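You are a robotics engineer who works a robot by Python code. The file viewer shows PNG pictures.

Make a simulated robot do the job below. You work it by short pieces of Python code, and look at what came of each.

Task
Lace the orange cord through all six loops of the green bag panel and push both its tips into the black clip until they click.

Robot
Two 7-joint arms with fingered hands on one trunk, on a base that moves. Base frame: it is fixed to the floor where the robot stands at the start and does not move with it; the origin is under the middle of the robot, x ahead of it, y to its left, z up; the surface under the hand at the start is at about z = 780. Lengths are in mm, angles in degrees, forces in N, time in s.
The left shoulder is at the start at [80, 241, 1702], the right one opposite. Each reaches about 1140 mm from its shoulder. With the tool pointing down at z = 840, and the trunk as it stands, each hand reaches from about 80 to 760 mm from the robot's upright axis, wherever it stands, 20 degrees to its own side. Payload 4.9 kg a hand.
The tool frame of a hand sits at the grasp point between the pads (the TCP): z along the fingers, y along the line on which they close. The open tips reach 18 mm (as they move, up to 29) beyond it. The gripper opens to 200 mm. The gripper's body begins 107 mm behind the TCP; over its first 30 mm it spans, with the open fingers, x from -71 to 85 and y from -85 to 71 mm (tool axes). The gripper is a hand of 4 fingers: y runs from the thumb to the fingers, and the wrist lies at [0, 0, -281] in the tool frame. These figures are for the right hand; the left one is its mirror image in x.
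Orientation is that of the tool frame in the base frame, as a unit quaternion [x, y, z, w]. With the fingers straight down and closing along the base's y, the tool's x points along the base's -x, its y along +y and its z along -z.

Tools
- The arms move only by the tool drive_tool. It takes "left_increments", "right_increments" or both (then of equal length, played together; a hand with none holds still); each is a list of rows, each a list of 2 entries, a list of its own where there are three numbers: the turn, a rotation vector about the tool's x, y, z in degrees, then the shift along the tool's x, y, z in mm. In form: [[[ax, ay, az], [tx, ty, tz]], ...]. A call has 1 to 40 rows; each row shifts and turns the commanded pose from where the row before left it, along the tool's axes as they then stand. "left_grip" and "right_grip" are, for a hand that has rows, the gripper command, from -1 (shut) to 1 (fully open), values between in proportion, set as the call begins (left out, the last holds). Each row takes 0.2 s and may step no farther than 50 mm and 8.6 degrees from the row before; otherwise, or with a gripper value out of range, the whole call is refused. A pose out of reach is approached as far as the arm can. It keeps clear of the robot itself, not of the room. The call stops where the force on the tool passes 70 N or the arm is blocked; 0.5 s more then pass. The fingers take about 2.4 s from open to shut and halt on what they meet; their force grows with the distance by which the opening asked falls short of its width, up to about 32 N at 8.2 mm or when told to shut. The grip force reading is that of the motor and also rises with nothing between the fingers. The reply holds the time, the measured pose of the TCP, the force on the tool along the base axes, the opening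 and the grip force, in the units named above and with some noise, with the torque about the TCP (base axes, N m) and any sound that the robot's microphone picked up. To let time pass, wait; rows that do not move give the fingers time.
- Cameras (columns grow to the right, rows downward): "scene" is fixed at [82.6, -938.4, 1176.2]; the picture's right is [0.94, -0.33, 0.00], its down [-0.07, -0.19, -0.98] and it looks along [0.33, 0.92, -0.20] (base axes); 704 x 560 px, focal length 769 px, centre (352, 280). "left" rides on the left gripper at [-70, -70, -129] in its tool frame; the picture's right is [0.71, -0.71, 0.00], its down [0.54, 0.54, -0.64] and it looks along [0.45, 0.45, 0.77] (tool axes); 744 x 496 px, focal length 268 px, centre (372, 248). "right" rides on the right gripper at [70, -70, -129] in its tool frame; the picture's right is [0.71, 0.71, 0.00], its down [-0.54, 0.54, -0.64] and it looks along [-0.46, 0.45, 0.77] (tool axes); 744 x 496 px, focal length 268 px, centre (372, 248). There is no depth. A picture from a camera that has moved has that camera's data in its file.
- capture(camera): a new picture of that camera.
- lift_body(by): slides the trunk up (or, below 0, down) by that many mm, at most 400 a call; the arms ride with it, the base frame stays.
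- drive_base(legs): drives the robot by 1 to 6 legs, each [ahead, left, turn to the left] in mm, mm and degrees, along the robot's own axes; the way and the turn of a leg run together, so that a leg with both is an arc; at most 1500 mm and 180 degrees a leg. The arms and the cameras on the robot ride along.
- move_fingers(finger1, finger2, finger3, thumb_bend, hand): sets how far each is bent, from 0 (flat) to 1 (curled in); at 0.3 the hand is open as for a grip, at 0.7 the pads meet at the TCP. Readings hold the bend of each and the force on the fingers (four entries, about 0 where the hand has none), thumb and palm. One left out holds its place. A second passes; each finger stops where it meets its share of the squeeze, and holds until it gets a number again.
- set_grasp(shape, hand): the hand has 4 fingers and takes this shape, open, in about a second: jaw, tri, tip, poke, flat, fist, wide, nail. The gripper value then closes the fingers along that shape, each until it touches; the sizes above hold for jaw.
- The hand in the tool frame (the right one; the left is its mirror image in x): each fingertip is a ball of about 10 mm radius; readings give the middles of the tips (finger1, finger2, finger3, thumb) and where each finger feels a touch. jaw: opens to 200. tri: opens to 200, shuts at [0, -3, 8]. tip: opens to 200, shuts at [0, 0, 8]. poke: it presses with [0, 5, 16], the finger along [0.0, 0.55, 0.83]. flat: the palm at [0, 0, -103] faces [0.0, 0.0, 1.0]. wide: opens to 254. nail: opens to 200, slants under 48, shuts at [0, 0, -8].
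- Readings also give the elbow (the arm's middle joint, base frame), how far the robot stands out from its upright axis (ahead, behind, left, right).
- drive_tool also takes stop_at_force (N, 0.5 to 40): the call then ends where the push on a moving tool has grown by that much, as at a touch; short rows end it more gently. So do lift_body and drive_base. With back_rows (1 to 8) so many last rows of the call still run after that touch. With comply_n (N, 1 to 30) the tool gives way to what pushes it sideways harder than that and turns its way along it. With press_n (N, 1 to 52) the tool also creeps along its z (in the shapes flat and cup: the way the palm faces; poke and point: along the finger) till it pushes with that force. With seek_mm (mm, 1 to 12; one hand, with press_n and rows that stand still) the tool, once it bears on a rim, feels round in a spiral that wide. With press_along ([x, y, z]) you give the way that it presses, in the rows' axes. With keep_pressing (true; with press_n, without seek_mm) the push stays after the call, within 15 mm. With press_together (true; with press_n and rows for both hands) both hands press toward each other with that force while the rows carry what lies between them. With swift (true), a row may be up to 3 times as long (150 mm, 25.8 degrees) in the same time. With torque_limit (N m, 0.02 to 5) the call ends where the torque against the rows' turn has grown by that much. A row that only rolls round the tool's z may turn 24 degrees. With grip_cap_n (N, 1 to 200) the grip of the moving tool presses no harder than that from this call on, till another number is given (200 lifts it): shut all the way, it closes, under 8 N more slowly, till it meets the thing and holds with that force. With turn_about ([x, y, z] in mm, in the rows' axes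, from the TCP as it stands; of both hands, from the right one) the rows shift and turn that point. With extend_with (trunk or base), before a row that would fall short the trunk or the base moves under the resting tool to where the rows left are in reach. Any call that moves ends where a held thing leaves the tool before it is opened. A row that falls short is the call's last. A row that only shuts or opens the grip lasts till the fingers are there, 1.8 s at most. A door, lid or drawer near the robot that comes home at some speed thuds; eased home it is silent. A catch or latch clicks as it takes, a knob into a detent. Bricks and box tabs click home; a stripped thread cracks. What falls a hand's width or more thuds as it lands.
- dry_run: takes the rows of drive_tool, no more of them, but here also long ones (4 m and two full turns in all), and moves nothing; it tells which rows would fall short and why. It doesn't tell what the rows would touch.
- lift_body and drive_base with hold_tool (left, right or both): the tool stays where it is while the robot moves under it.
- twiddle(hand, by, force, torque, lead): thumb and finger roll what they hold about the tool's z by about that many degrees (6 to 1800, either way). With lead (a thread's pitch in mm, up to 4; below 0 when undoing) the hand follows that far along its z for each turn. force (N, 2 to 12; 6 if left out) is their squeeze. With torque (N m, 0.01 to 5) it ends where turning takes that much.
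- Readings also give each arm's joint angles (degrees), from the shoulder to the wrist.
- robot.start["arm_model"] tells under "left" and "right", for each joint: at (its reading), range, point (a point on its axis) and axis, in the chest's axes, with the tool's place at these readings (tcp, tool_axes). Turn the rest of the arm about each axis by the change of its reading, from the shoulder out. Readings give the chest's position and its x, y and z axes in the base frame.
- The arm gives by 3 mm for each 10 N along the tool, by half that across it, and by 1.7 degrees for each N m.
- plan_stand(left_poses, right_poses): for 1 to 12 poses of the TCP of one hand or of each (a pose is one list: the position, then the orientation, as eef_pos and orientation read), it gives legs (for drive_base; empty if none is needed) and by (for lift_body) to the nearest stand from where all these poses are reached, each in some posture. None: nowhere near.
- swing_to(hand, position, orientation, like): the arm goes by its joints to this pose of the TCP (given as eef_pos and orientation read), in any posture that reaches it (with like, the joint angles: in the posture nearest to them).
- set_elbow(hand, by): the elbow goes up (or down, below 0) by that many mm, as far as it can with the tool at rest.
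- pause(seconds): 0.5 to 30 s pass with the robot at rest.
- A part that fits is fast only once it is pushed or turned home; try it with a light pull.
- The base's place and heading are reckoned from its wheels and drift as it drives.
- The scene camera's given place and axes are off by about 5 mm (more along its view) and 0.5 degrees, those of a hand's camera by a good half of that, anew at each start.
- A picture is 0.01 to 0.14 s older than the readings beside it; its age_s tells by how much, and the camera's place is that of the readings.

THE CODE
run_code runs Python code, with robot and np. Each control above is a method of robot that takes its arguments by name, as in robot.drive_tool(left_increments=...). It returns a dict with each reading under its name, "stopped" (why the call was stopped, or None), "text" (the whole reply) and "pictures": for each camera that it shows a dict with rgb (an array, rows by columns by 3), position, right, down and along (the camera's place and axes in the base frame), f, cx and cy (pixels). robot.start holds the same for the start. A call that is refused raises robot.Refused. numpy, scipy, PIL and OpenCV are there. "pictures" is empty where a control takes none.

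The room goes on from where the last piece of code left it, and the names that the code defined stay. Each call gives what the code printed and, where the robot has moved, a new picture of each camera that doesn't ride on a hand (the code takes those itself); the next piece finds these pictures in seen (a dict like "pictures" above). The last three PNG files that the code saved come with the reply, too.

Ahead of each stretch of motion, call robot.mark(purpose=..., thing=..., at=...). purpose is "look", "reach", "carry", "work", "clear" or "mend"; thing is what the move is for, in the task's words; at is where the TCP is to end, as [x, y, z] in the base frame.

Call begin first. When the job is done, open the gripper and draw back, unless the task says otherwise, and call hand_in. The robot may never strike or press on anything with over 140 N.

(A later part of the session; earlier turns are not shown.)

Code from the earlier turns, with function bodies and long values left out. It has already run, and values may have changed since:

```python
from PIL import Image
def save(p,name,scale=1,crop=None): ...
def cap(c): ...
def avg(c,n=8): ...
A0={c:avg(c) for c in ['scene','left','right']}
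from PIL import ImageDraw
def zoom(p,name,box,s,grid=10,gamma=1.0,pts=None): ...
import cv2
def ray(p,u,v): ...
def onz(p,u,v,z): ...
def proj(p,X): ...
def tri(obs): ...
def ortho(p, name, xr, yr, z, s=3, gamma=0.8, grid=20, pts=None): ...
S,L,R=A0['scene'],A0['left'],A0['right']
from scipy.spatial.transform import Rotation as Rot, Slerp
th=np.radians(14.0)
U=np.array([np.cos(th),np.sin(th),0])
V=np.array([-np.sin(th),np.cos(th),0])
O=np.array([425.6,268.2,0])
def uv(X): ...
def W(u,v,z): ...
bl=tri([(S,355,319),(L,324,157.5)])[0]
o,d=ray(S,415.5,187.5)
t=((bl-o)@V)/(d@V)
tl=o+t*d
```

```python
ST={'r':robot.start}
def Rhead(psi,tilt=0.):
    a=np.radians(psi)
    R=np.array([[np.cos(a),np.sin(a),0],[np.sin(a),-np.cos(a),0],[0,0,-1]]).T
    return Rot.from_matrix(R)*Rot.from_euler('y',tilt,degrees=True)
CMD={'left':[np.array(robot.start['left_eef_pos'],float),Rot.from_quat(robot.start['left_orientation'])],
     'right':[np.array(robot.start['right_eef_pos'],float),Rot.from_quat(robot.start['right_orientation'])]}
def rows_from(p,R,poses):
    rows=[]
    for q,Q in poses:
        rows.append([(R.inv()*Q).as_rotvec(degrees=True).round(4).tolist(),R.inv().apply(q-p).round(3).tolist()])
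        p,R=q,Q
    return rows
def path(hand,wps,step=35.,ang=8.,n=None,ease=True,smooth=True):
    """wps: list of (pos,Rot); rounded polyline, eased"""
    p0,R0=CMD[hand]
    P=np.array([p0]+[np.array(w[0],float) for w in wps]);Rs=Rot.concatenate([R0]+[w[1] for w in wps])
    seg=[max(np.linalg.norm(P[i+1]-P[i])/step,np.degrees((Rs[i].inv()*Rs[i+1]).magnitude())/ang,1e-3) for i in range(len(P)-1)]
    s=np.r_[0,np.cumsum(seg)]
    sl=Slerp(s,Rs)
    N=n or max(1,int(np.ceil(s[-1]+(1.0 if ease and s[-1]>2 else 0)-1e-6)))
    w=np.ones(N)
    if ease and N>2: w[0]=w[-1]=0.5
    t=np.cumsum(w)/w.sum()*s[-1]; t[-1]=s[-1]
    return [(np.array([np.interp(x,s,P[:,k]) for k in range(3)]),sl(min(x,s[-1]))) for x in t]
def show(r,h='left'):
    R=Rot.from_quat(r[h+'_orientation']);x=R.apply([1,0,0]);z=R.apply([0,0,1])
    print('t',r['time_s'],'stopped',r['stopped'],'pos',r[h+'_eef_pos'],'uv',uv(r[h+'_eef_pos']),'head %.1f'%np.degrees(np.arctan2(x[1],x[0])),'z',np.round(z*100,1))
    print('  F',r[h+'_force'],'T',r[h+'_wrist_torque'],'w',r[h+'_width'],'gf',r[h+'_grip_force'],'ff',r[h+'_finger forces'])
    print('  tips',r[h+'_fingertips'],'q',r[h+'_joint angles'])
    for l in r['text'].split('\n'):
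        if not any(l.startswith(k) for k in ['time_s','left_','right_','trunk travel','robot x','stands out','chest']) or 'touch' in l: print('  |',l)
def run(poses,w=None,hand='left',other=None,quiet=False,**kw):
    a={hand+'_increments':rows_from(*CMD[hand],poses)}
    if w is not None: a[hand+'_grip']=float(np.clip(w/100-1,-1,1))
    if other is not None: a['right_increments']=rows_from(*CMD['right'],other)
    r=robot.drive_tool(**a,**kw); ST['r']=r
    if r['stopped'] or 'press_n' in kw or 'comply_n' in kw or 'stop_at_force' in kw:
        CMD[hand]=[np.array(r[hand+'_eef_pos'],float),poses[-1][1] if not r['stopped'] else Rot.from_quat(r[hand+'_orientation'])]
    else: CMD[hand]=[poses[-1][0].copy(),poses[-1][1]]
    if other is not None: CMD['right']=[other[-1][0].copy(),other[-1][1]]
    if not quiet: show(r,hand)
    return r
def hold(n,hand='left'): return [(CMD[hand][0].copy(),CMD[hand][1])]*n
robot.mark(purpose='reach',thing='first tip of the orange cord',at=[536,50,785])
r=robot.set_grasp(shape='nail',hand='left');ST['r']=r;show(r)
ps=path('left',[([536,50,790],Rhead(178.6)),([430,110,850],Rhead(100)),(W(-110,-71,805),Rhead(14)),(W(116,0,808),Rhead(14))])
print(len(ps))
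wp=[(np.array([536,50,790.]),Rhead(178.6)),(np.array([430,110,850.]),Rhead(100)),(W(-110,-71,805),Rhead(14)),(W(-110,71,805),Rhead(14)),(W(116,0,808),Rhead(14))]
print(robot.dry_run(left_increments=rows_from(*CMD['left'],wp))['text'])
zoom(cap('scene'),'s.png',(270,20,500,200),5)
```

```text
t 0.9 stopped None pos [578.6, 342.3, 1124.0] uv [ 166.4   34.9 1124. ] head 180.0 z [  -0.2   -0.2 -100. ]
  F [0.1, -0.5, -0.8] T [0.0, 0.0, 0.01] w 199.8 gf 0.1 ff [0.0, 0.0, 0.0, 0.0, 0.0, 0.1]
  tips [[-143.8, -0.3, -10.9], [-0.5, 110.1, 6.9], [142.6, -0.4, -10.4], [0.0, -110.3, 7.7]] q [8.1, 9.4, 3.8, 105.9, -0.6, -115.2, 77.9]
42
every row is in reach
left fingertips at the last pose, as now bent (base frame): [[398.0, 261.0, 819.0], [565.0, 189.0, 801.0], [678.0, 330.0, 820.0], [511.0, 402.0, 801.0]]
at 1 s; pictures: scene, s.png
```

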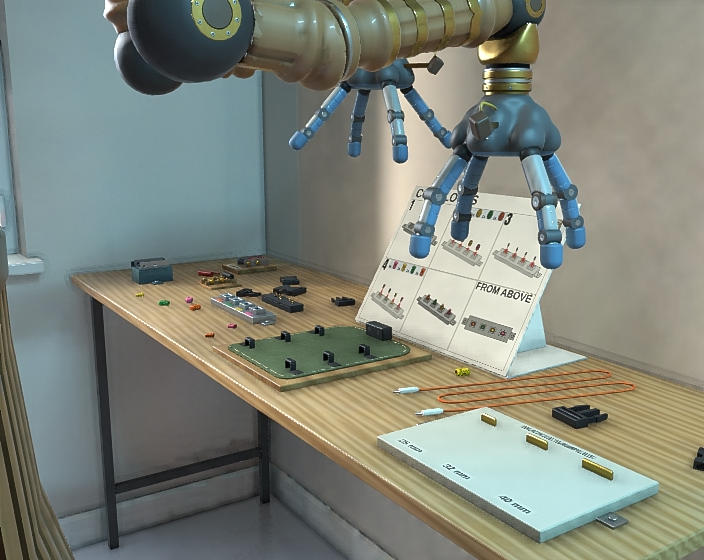

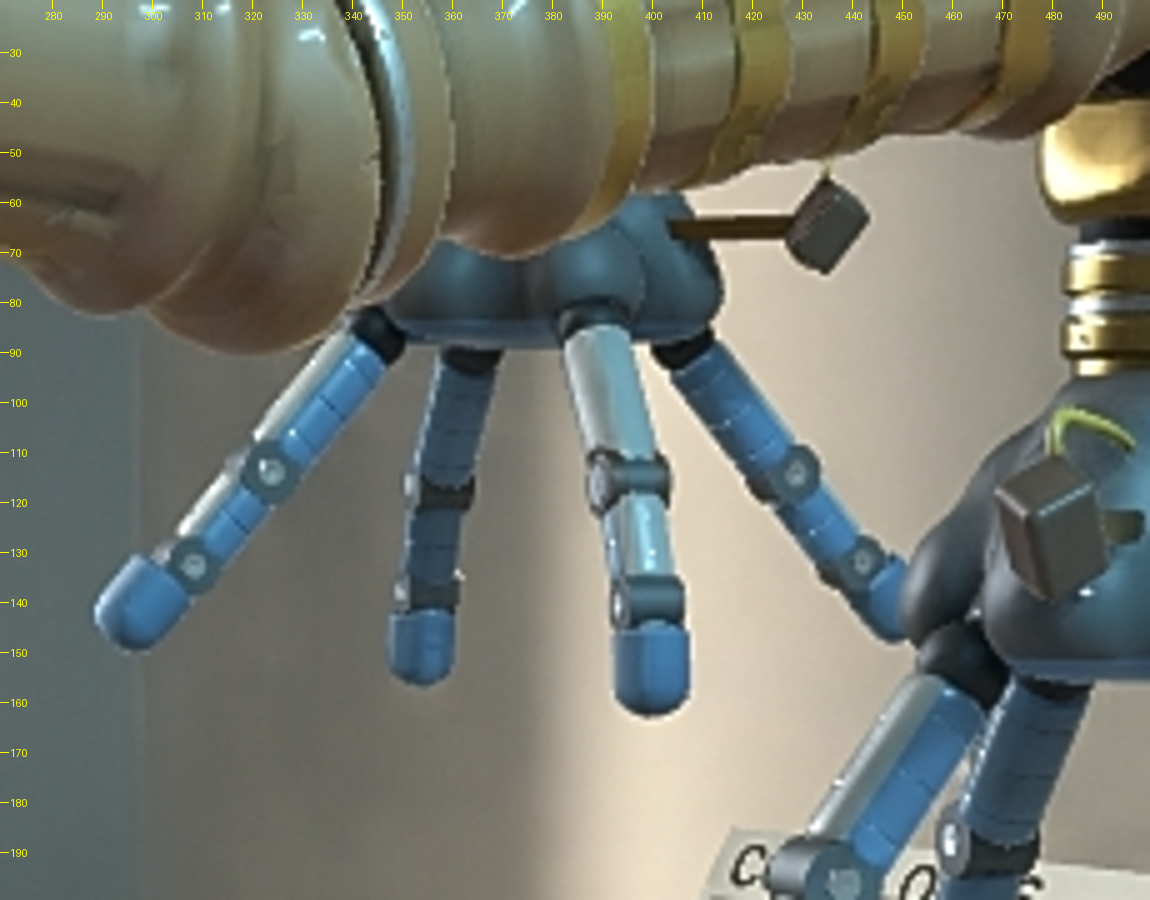

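```python
print(ST['r']['text'])
p=cap('left');save(p,'l.png',2)
print(robot.move_fingers.__doc__)
```

```text
time_s: 0.9
left_eef_pos: [578.6, 342.3, 1124.0]
left_orientation: [0.0, 1.0, -0.001, -0.001]
left_force: [0.1, -0.5, -0.8]
left_wrist_torque: [0.0, 0.0, 0.01]
left_width: 199.8
left_grip_force: 0.1
left_shape: nail
left_bend: [0.0, 0.3, 0.0, 0.3]
left_finger forces: [0.0, 0.0, 0.0, 0.0, 0.0, 0.1]
left_fingertips: [[-143.8, -0.3, -10.9], [-0.5, 110.1, 6.9], [142.6, -0.4, -10.4], [0.0, -110.3, 7.7]]
left_joint angles: [8.1, 9.4, 3.8, 105.9, -0.6, -115.2, 77.9]
left_elbow: [194.7, 258.1, 1269.4]
right_eef_pos: [580.0, -98.0, 1028.2]
right_orientation: [0.0, 1.0, -0.001, -0.001]
right_force: [-0.7, 0.7, 0.0]
right_wrist_torque: [0.01, 0.02, -0.01]
right_width: 200.0
right_grip_force: 0.1
right_shape: jaw
right_bend: [0.3, 0.3, 0.3, 0.3]
right_finger forces: [0.0, 0.1, 0.0, 0.1, 0.0, 0.0]
right_fingertips: [[108.7, 0.0, 8.3], [-0.4, 109.0, 8.2], [-109.2, 0.4, 8.4], [0.0, -110.0, 8.2]]
right_joint angles: [-6.9, 8.0, -10.3, 94.3, 1.4, -102.1, -72.6]
right_elbow: [180.5, -220.2, 1264.4]
trunk travel left (down, up): [-720.0, 120.0]
robot x, y, heading: [-0.6, 0.3, -0.0]
stands out: [736.0, 300.0, 463.0, 327.0]
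chest position: [6.7, 1.2, 1703.2]
chest axes: [[1.0, 0.0, -0.0034], [0.0, 1.0, -0.0006], [0.0034, 0.0006, 1.0]]
None
at 1 s; pictures: l.png
```

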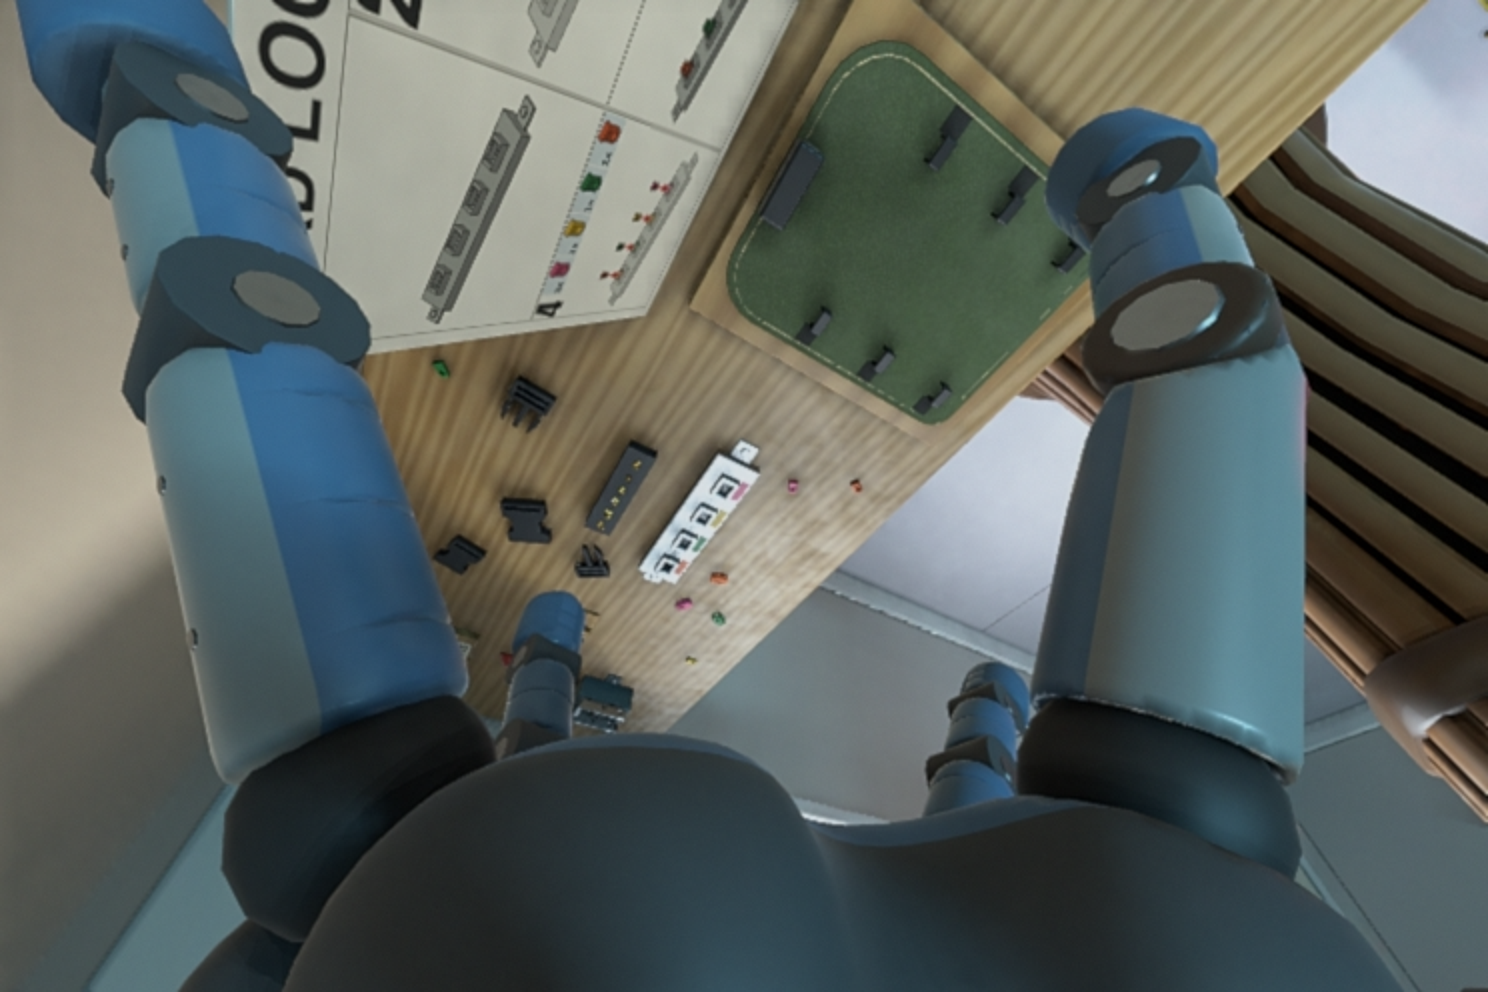

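```python
r=robot.move_fingers(finger3=1.0,hand='left');ST['r']=r;show(r);print(r['left_bend'],r['left_shape'])
zoom(cap('scene'),'s.png',(270,20,500,200),5)
p=cap('left');save(p,'l.png',2)
```

```text
t 3.0 stopped None pos [577.5, 341.7, 1124.5] uv [ 165.2   34.6 1124.5] head 180.0 z [  -0.2   -0.2 -100. ]
  F [0.1, 0.1, 0.8] T [0.02, -0.05, 0.0] w 167.4 gf 0.1 ff [0.0, 0.1, 0.0, 0.0, 0.1, 0.1]
  tips [[-143.9, 0.4, -11.8], [-0.5, 110.1, 6.9], [39.6, -0.1, 21.0], [0.0, -110.3, 7.7]] q [8.1, 9.3, 3.8, 106.2, -0.6, -115.4, 77.9]
[0.0, 0.3, 0.53, 0.31] fingers
at 3 s; pictures: scene, s.png, l.png
```

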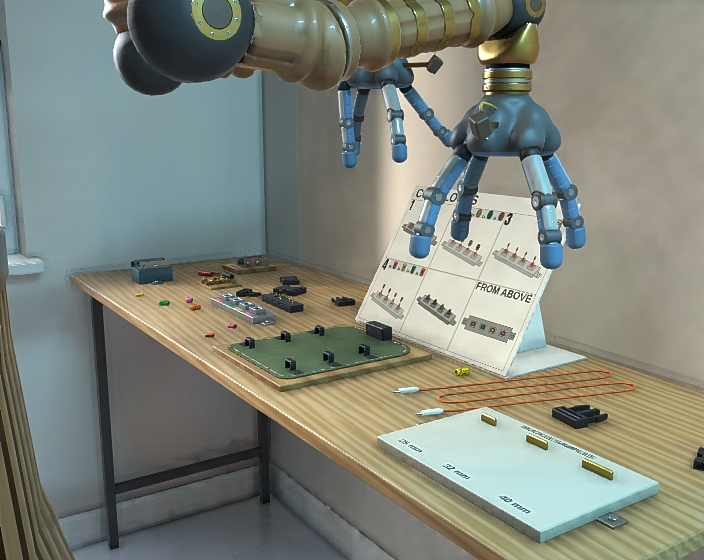

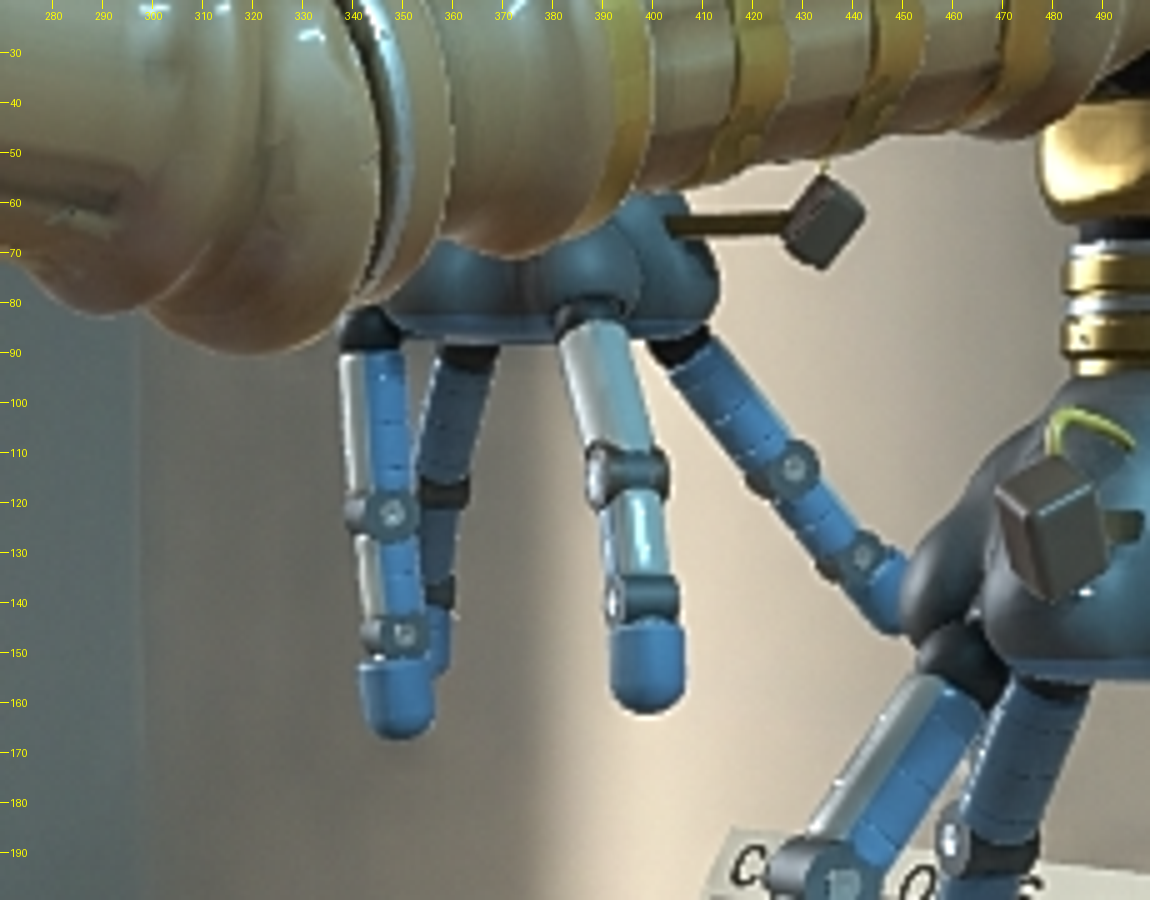

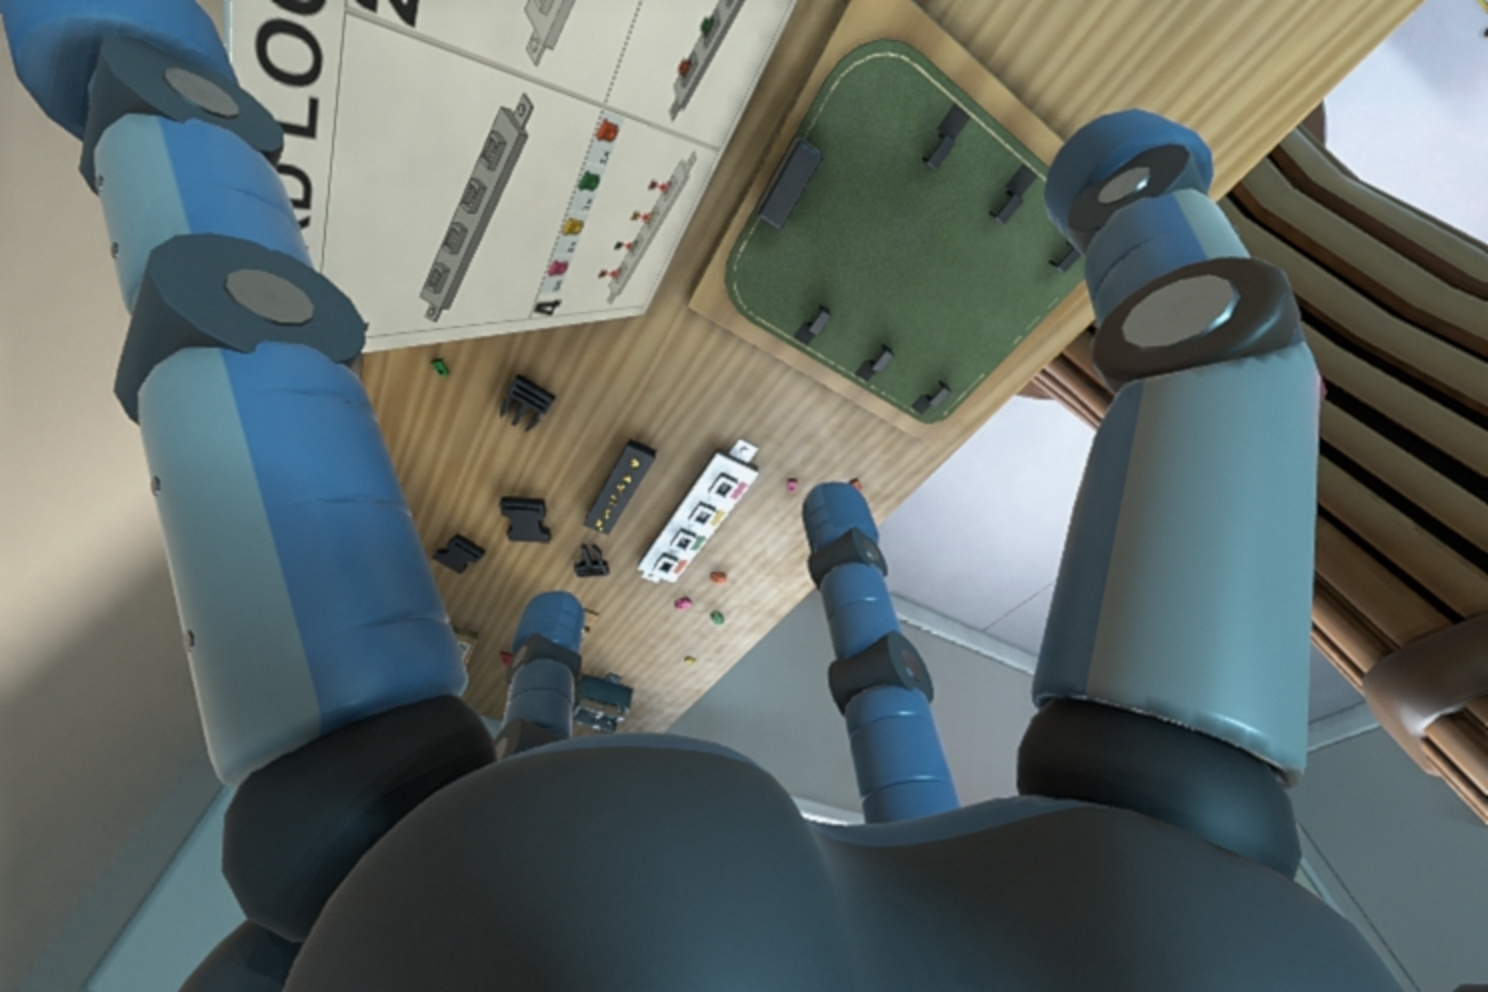

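```python
r=robot.pause(seconds=1.0);ST['r']=r;show(r);print(r['left_bend'],r['left_shape'])
zoom(cap('scene'),'s.png',(270,20,500,200),5)
p=cap('left');save(p,'l.png',2)
```

```text
t 4.0 stopped None pos [577.6, 341.8, 1124.5] uv [ 165.3   34.6 1124.5] head 180.0 z [  -0.2   -0.2 -100. ]
  F [-0.2, -0.7, -0.3] T [-0.01, 0.04, 0.01] w 167.4 gf 0.1 ff [0.1, 0.0, 0.1, 0.0, 0.0, 0.0]
  tips [[-143.9, 0.4, -11.8], [-0.5, 110.1, 6.9], [-4.2, -0.5, 4.2], [0.0, -110.3, 7.7]] q [8.1, 9.3, 3.8, 106.2, -0.6, -115.4, 77.9]
[0.0, 0.3, 0.74, 0.32] fingers
at 4 s; pictures: scene, s.png, l.png
```

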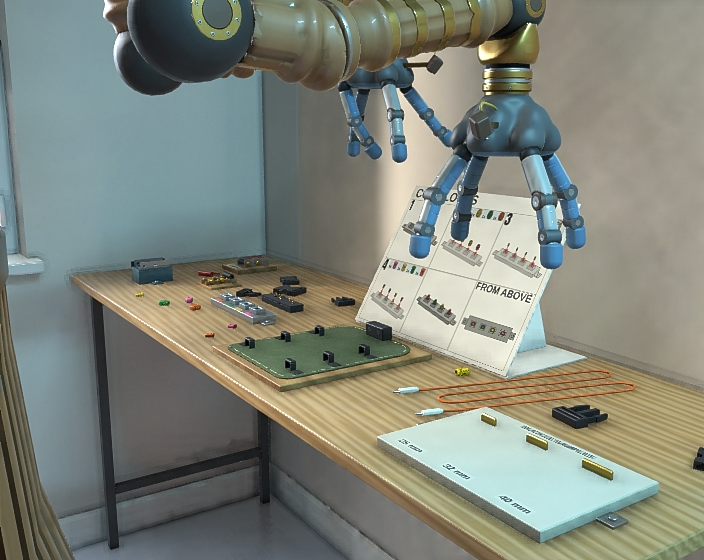

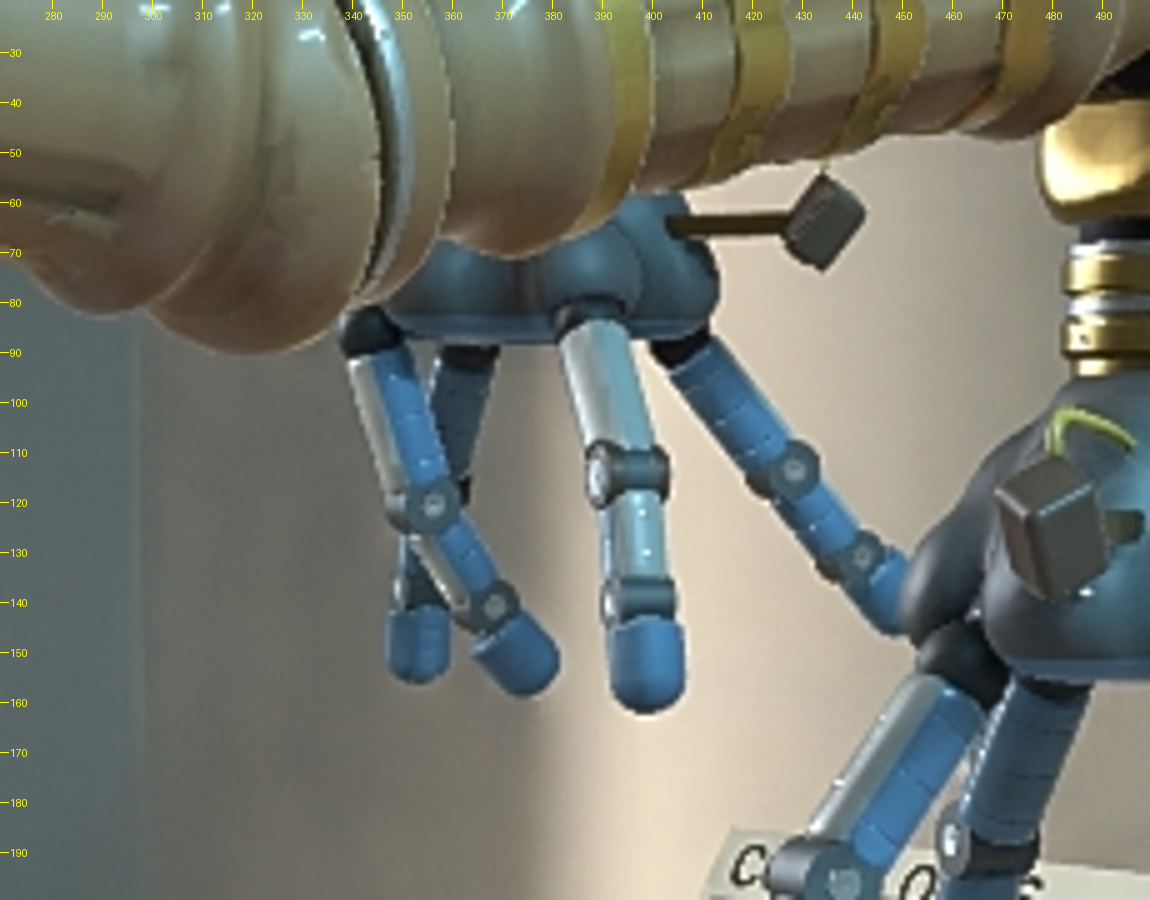

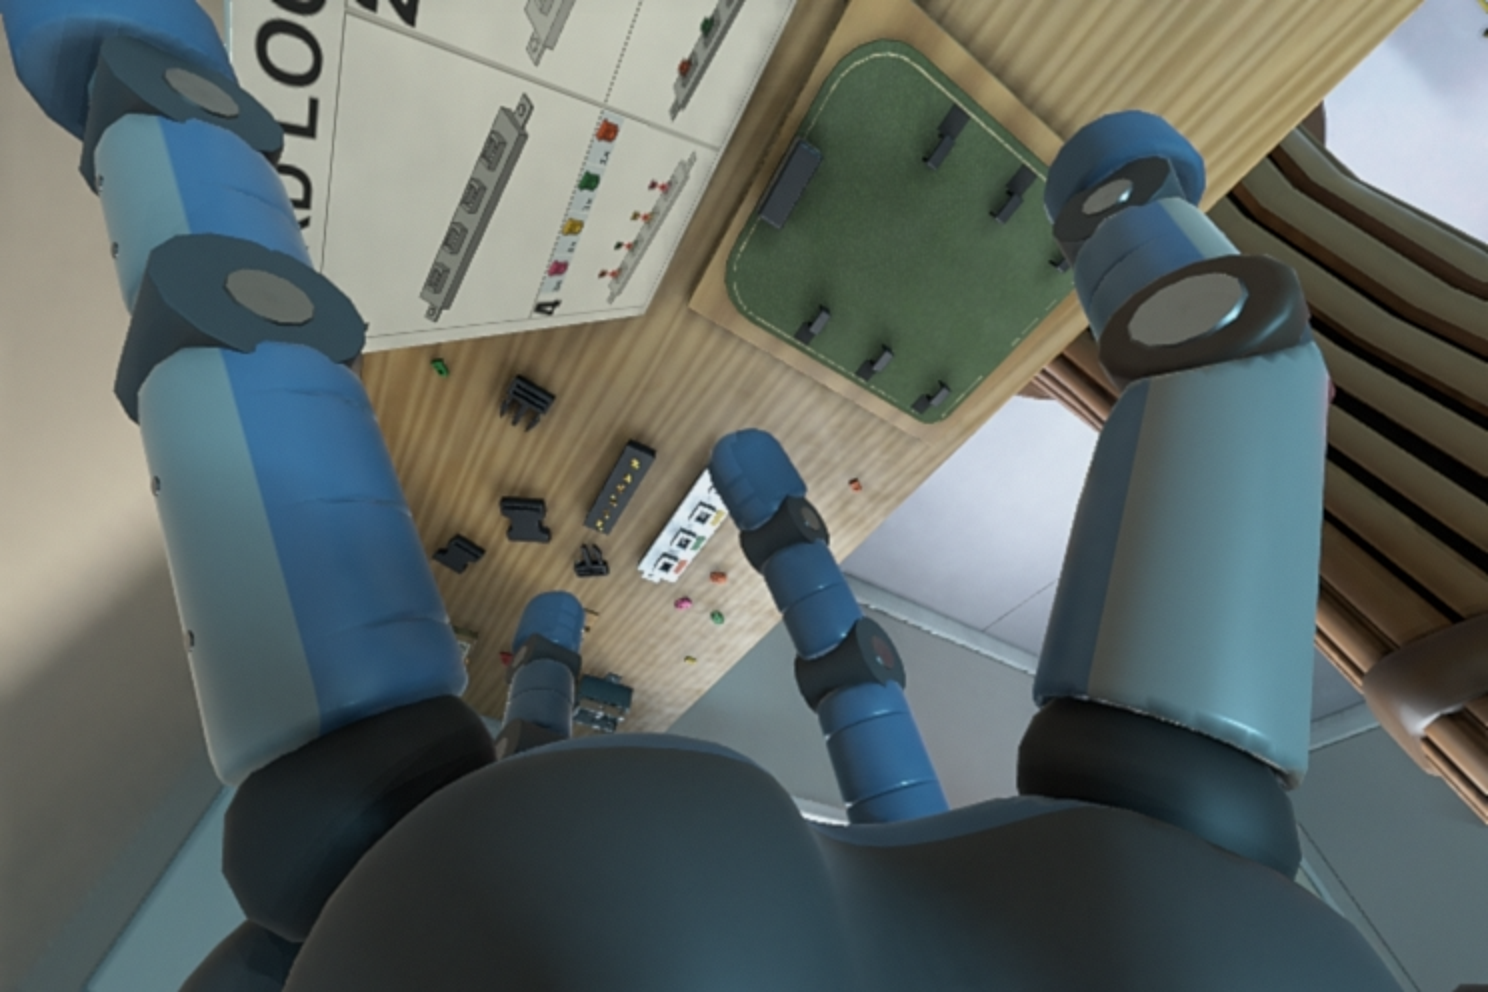

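```python
r=robot.pause(seconds=1.5);ST['r']=r;show(r);print(r['left_bend'],r['left_shape'])
zoom(cap('scene'),'s.png',(270,20,500,200),5)
p=cap('left');save(p,'l.png',2)
```

```text
t 5.5 stopped None pos [577.6, 341.8, 1124.5] uv [ 165.3   34.6 1124.5] head 180.0 z [  -0.2   -0.2 -100. ]
  F [0.4, 0.1, 0.5] T [0.02, 0.01, -0.02] w 167.5 gf 0.0 ff [0.1, 0.1, 0.0, 0.1, 0.0, 0.1]
  tips [[-143.9, 0.4, -11.8], [-0.5, 110.1, 6.9], [-23.4, -0.3, -22.7], [0.0, -110.3, 7.7]] q [8.1, 9.3, 3.8, 106.2, -0.6, -115.4, 77.9]
[0.0, 0.3, 0.86, 0.32] fingers
at 5 s; pictures: scene, s.png, l.png
```

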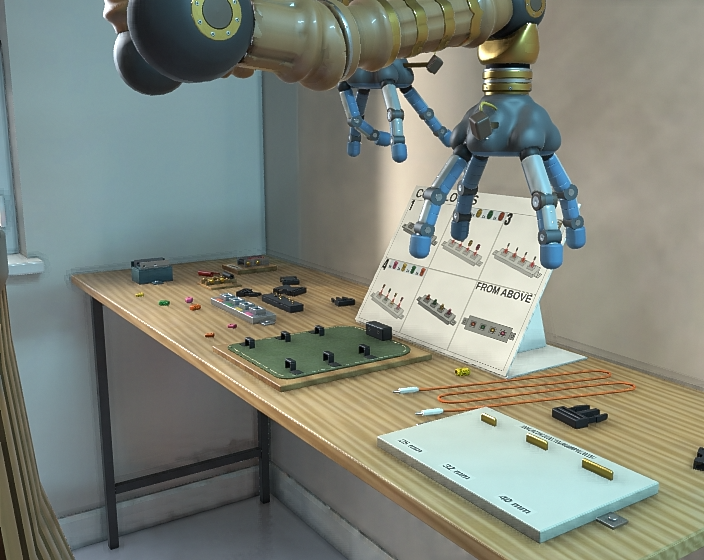

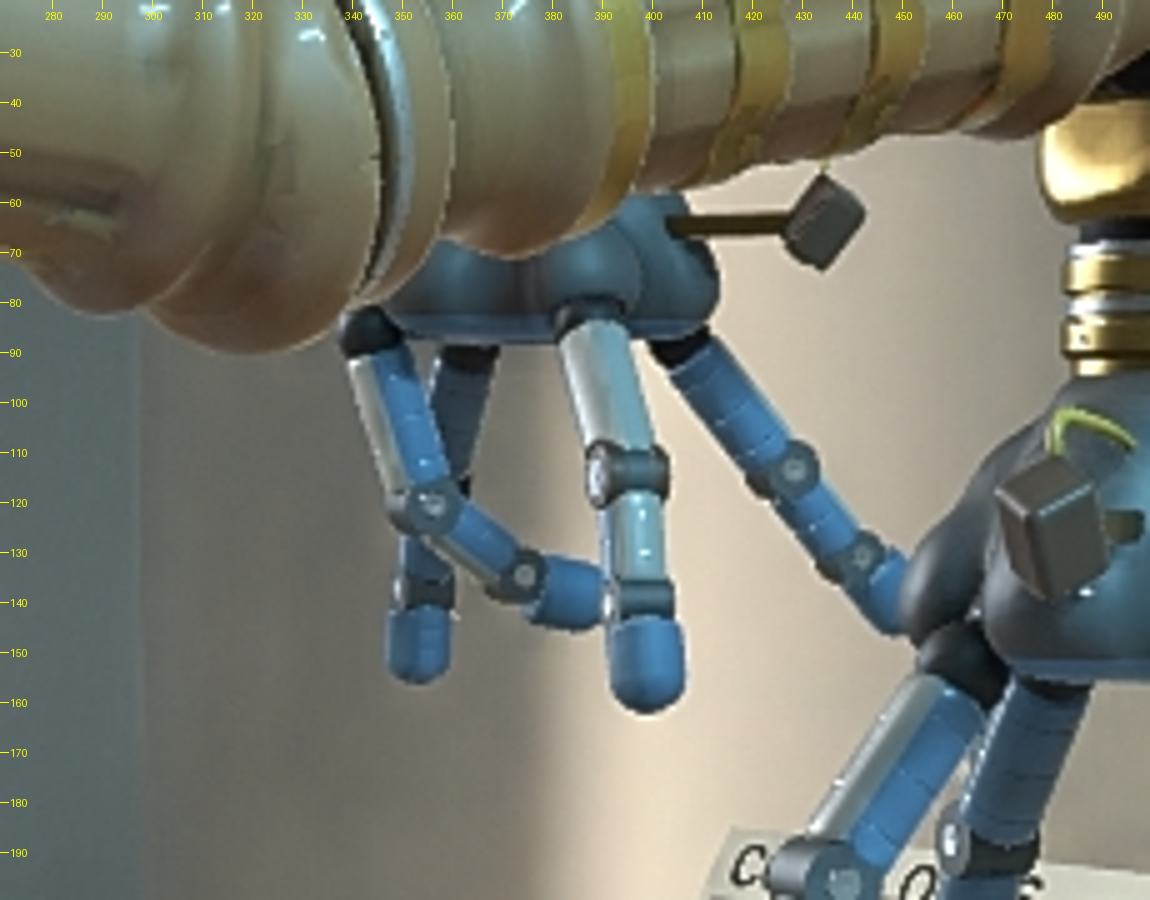

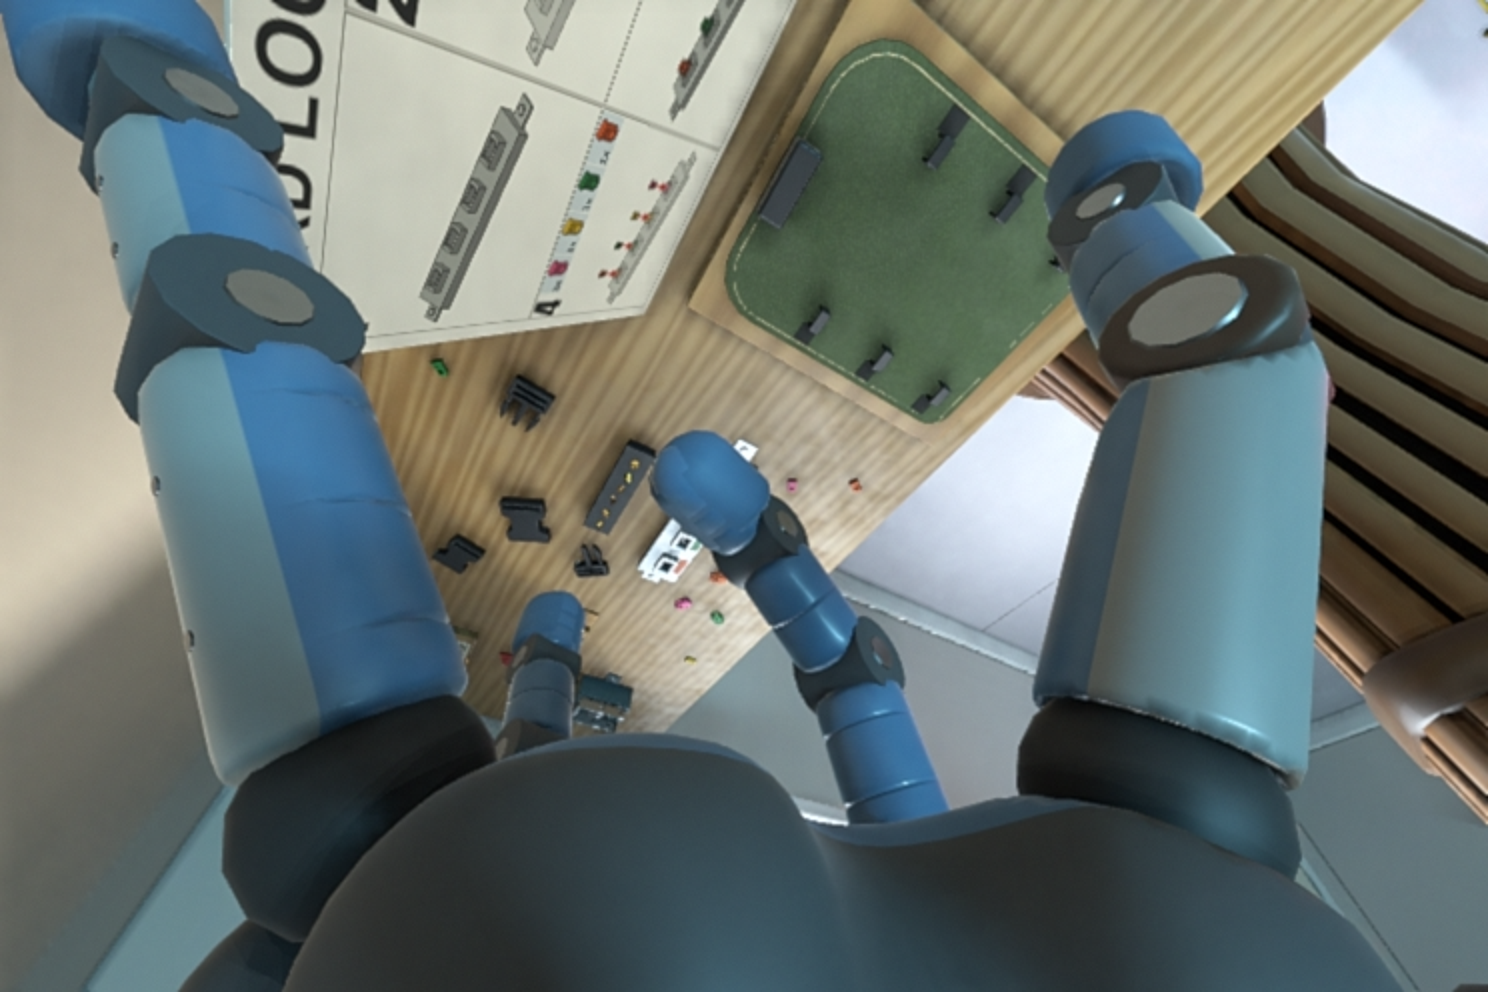

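```python
def pose7(p,R): return list(map(float,p))+list(map(float,R.as_quat()))
# right hand: front = tool +x ; forward tilt = top leans to +x
def Rr(psi,t): return Rhead(psi,-t)
print('check tilt, z axis', Rr(0,10).apply([0,0,100]))
tg=[([536,50,800],Rr(178.6,10)),([532,-40,800],Rr(177,5)),([420,110,850],Rr(100,5)),(W(-110,-71,815),Rr(14,0)),(W(-110,71,815),Rr(14,0)),(W(110,71,815),Rr(14,4)),(W(120,0,820),Rr(14,4))]
tg=[(np.array(p,float),R) for p,R in tg]
print(robot.plan_stand(right_poses=[pose7(*t) for t in tg])['text'])
print(robot.dry_run(right_increments=rows_from(*CMD['right'],tg))['text'])
# left, front = -y
def Ly(psi): return Rhead(psi-90)
print(Ly(14).apply([0,-1,0]))
tl=[(np.array(p,float),Ly(a)) for p,a in [([536,50,800],178.6),([420,110,850],100),(W(-110,-71,815),14),(W(-110,71,815),14),(W(110,71,815),14),(W(120,0,820),14)]]
print(robot.dry_run(left_increments=rows_from(*CMD['left'],tl))['text'])
```

```text
check tilt, z axis [-17.4   0.  -98.5]
legs: [[75.0, 225.0, 0.0]]
by: -200.0
right hand would fall short: row 6, 7 (row 6: the arm is stretched; short by 181.0 mm and 3.0 degrees; the last pose is in reach with the trunk moved by -600.0 mm; with extend_with the robot looks for a place from which the rows are in reach)
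right fingertips at the last pose, as now bent (base frame): [[645.0, 322.0, 806.0], [566.0, 190.0, 813.0], [434.0, 270.0, 821.0], [513.0, 403.0, 813.0]]
[1.  0.2 0. ]
left hand would fall short: row 6 (row 6: joint 1 at its end (1 is at the shoulder); short by 20.0 mm and 0.0 degrees; another posture of the arm reaches the last pose; with extend_with the robot looks for a place from which the rows are in reach)
left fingertips at the last pose, as now bent (base frame): [[507.0, 436.0, 833.0], [435.0, 270.0, 813.0], [536.0, 319.0, 843.0], [648.0, 323.0, 813.0]]
at 5 s; pictures: scene
```

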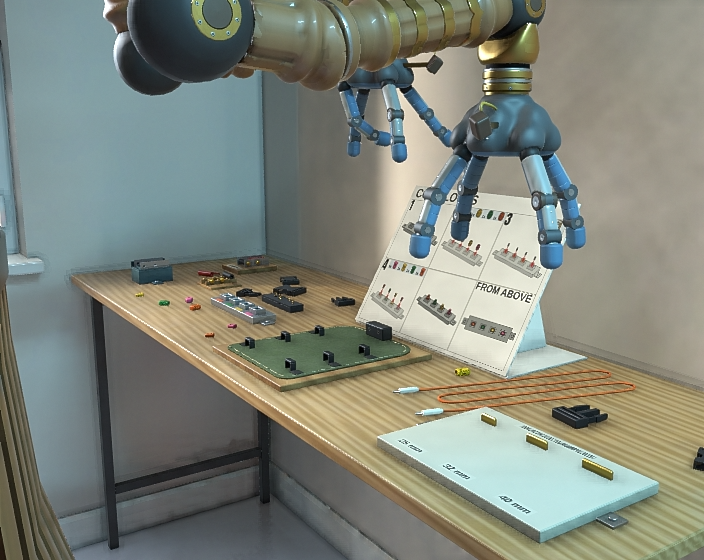

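```python
robot.mark(purpose='reach',thing='first tip of the orange cord',at=[536,50,800])
r=robot.move_fingers(finger1=1.0,finger3=0.0,finger2=0.64,thumb_bend=0.64,hand='right');show(r,'right');print(r['right_bend'])
r=robot.drive_base(legs=[[5,240,28]],hold_tool='right');ST['r']=r;show(r,'right');print(r['right_bend'],r['robot x, y, heading'],r['left_eef_pos'])
A1=avg('right');save(A1,'r.png',2)
```

```text
t 7.5 stopped None pos [577.5, -99.0, 1029.7] uv [  58.6 -393.  1029.7] head 180.0 z [  -0.2   -0.2 -100. ]
  F [-0.7, -0.8, 1.0] T [0.02, -0.01, -0.02] w 13.8 gf 0.0 ff [0.1, 0.0, 0.0, 0.0, 0.1, 0.0]
  tips [[8.8, 0.4, -4.1], [0.3, 25.2, 8.5], [-139.8, -0.3, -10.4], [-0.6, -24.9, 7.9]] q [-6.8, 7.9, -10.3, 94.4, 1.4, -102.2, -72.7]
[0.74, 0.64, 0.03, 0.64]
t 12.8 stopped None pos [579.6, -91.1, 1028.4] uv [  62.5 -385.9 1028.4] head -179.7 z [  -0.4    0.4 -100. ]
  F [-0.7, 0.4, 0.2] T [-0.02, -0.03, -0.01] w 57.8 gf 0.0 ff [0.0, 0.0, 0.0, 0.0, 0.0, 0.1]
  tips [[-25.1, 0.2, -56.5], [0.3, 25.2, 8.5], [-139.8, -0.3, -10.4], [0.6, -23.4, 6.9]] q [27.0, 2.5, 21.4, 100.8, -0.7, -103.3, -110.5]
[1.0, 0.64, 0.03, 0.64] [-53.1, 238.5, 28.3] [294.0, 811.3, 1125.4]
at 13 s; pictures: scene, r.png
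```

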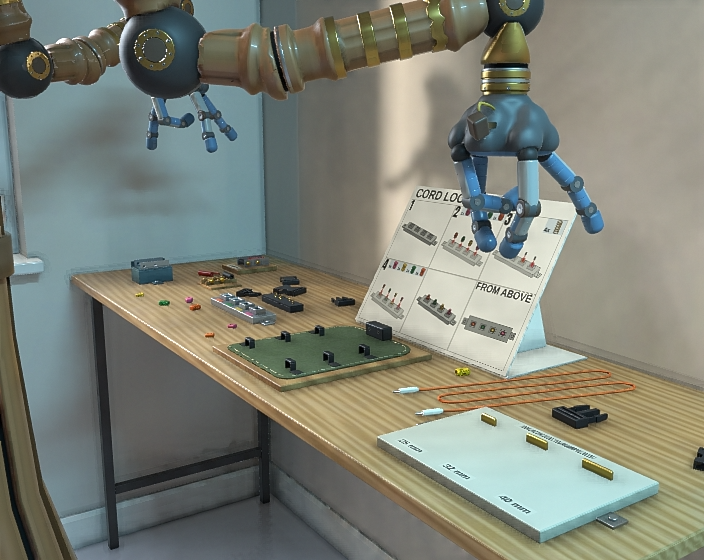

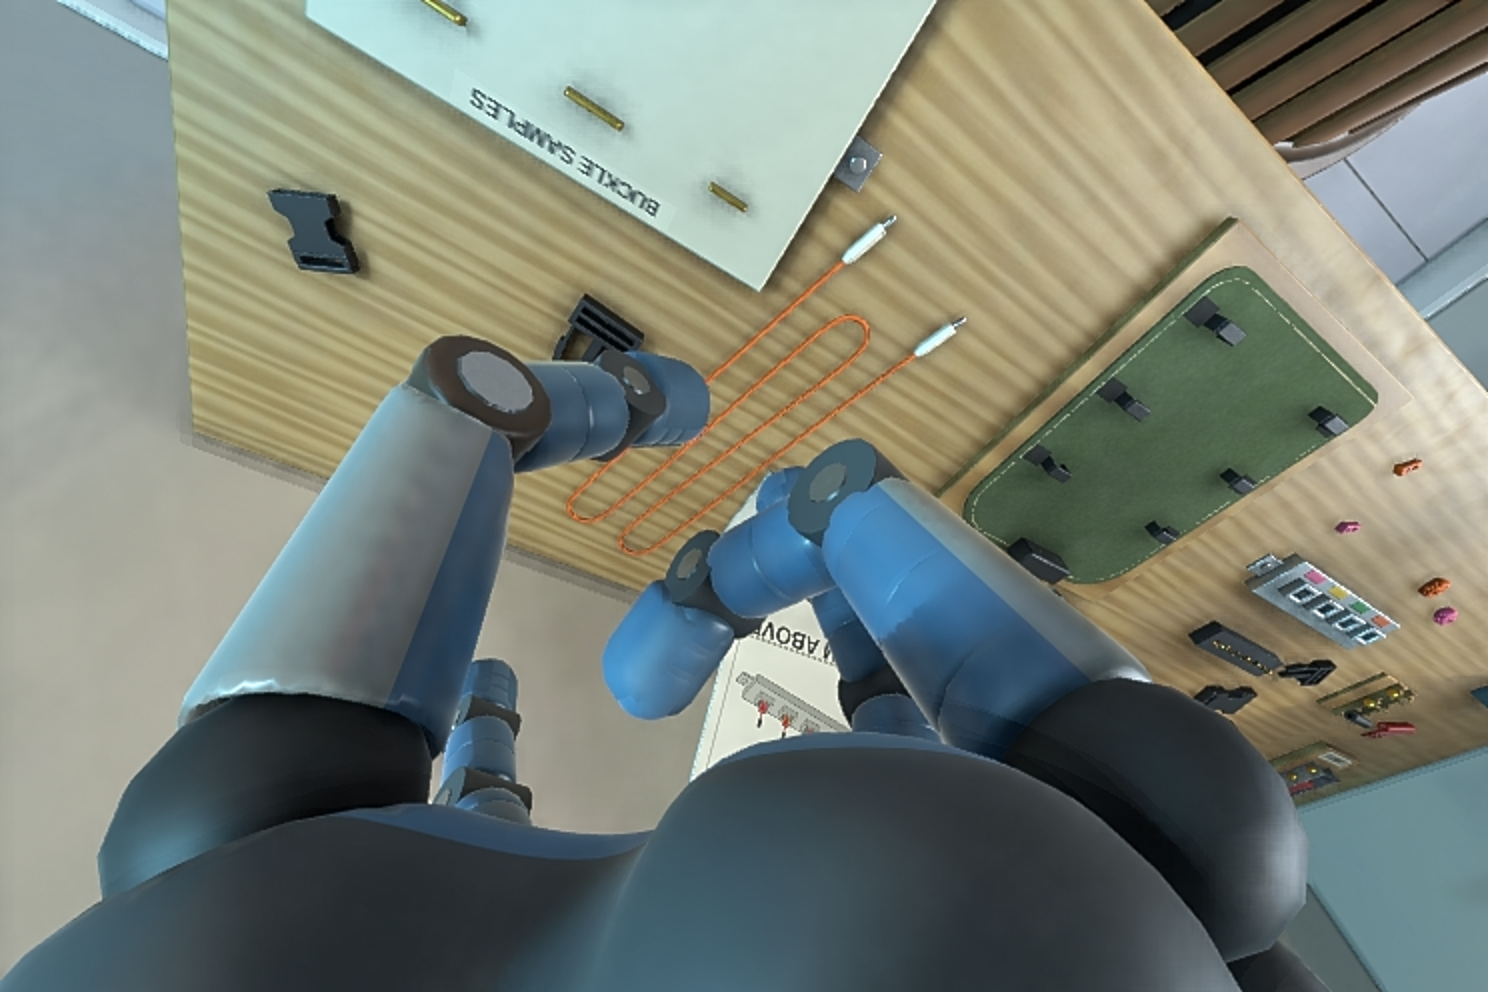

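```python
CMD['right']=[np.array(r['right_eef_pos'],float),Rot.from_quat(r['right_orientation'])]
def whiteblobs(p,box,z):
    a=p['rgb'][box[1]:box[3],box[0]:box[2]].astype(float)
    m=((a[...,2]>170)&(a[...,2]>a[...,0]-12)).astype(np.uint8)
    n,lab,st,c=cv2.connectedComponentsWithStats(m)
    for i in range(1,n):
        if st[i,4]<40: continue
        ys,xs=np.nonzero(lab==i);X=np.array([onz(p,x+box[0],y+box[1],z) for x,y in zip(xs,ys)])
        c=X.mean(0);e=np.linalg.svd(X-c,full_matrices=False)[2][0]
        t=(X-c)@e;s=(X-c)@np.array([-e[1],e[0],0])
        print(st[i,4],c,'dir %.1f'%(np.degrees(np.arctan2(e[1],e[0]))%180),'len',t.min().round(1),t.max().round(1),'wid',s.min().round(1),s.max().round(1))
whiteblobs(R,(420,103,490,185),785);whiteblobs(A1,(418,103,490,185),785)
for n in ['right','down','along','position']: print(n,R[n]*(1 if n=='position' else 100),A1[n]*(1 if n=='position' else 100))
zoom(A1,'r.png',(470,120,700,300),6,gamma=0.7)
ortho(A1,'l.png',(300,640),(100,440),795,3)
```

```text
157 [520.9 -40.6 785. ] dir 176.8 len -21.6 17.4 wid -3.9 4.1
116 [524.9  49.8 785. ] dir 177.6 len -21.3 16.6 wid -4.2 4.1
150 [522.9 -36.  785. ] dir 177.9 len -22.0 17.1 wid -3.7 3.9
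115 [526.3  54.1 785. ] dir 178.4 len -22.8 15.9 wid -4.4 4.2
right [-70.7  70.7   0.1] [-71.   70.4   0.5]
down [54.2 54.1 64.3] [54.1 54.  64.5]
along [ 45.4  45.5 -76.6] [ 45.1  46.  -76.4]
position [ 510.9 -167.7 1158.4] [ 510.7 -162.2 1157.5]
at 13 s; pictures: r.png, l.png
```

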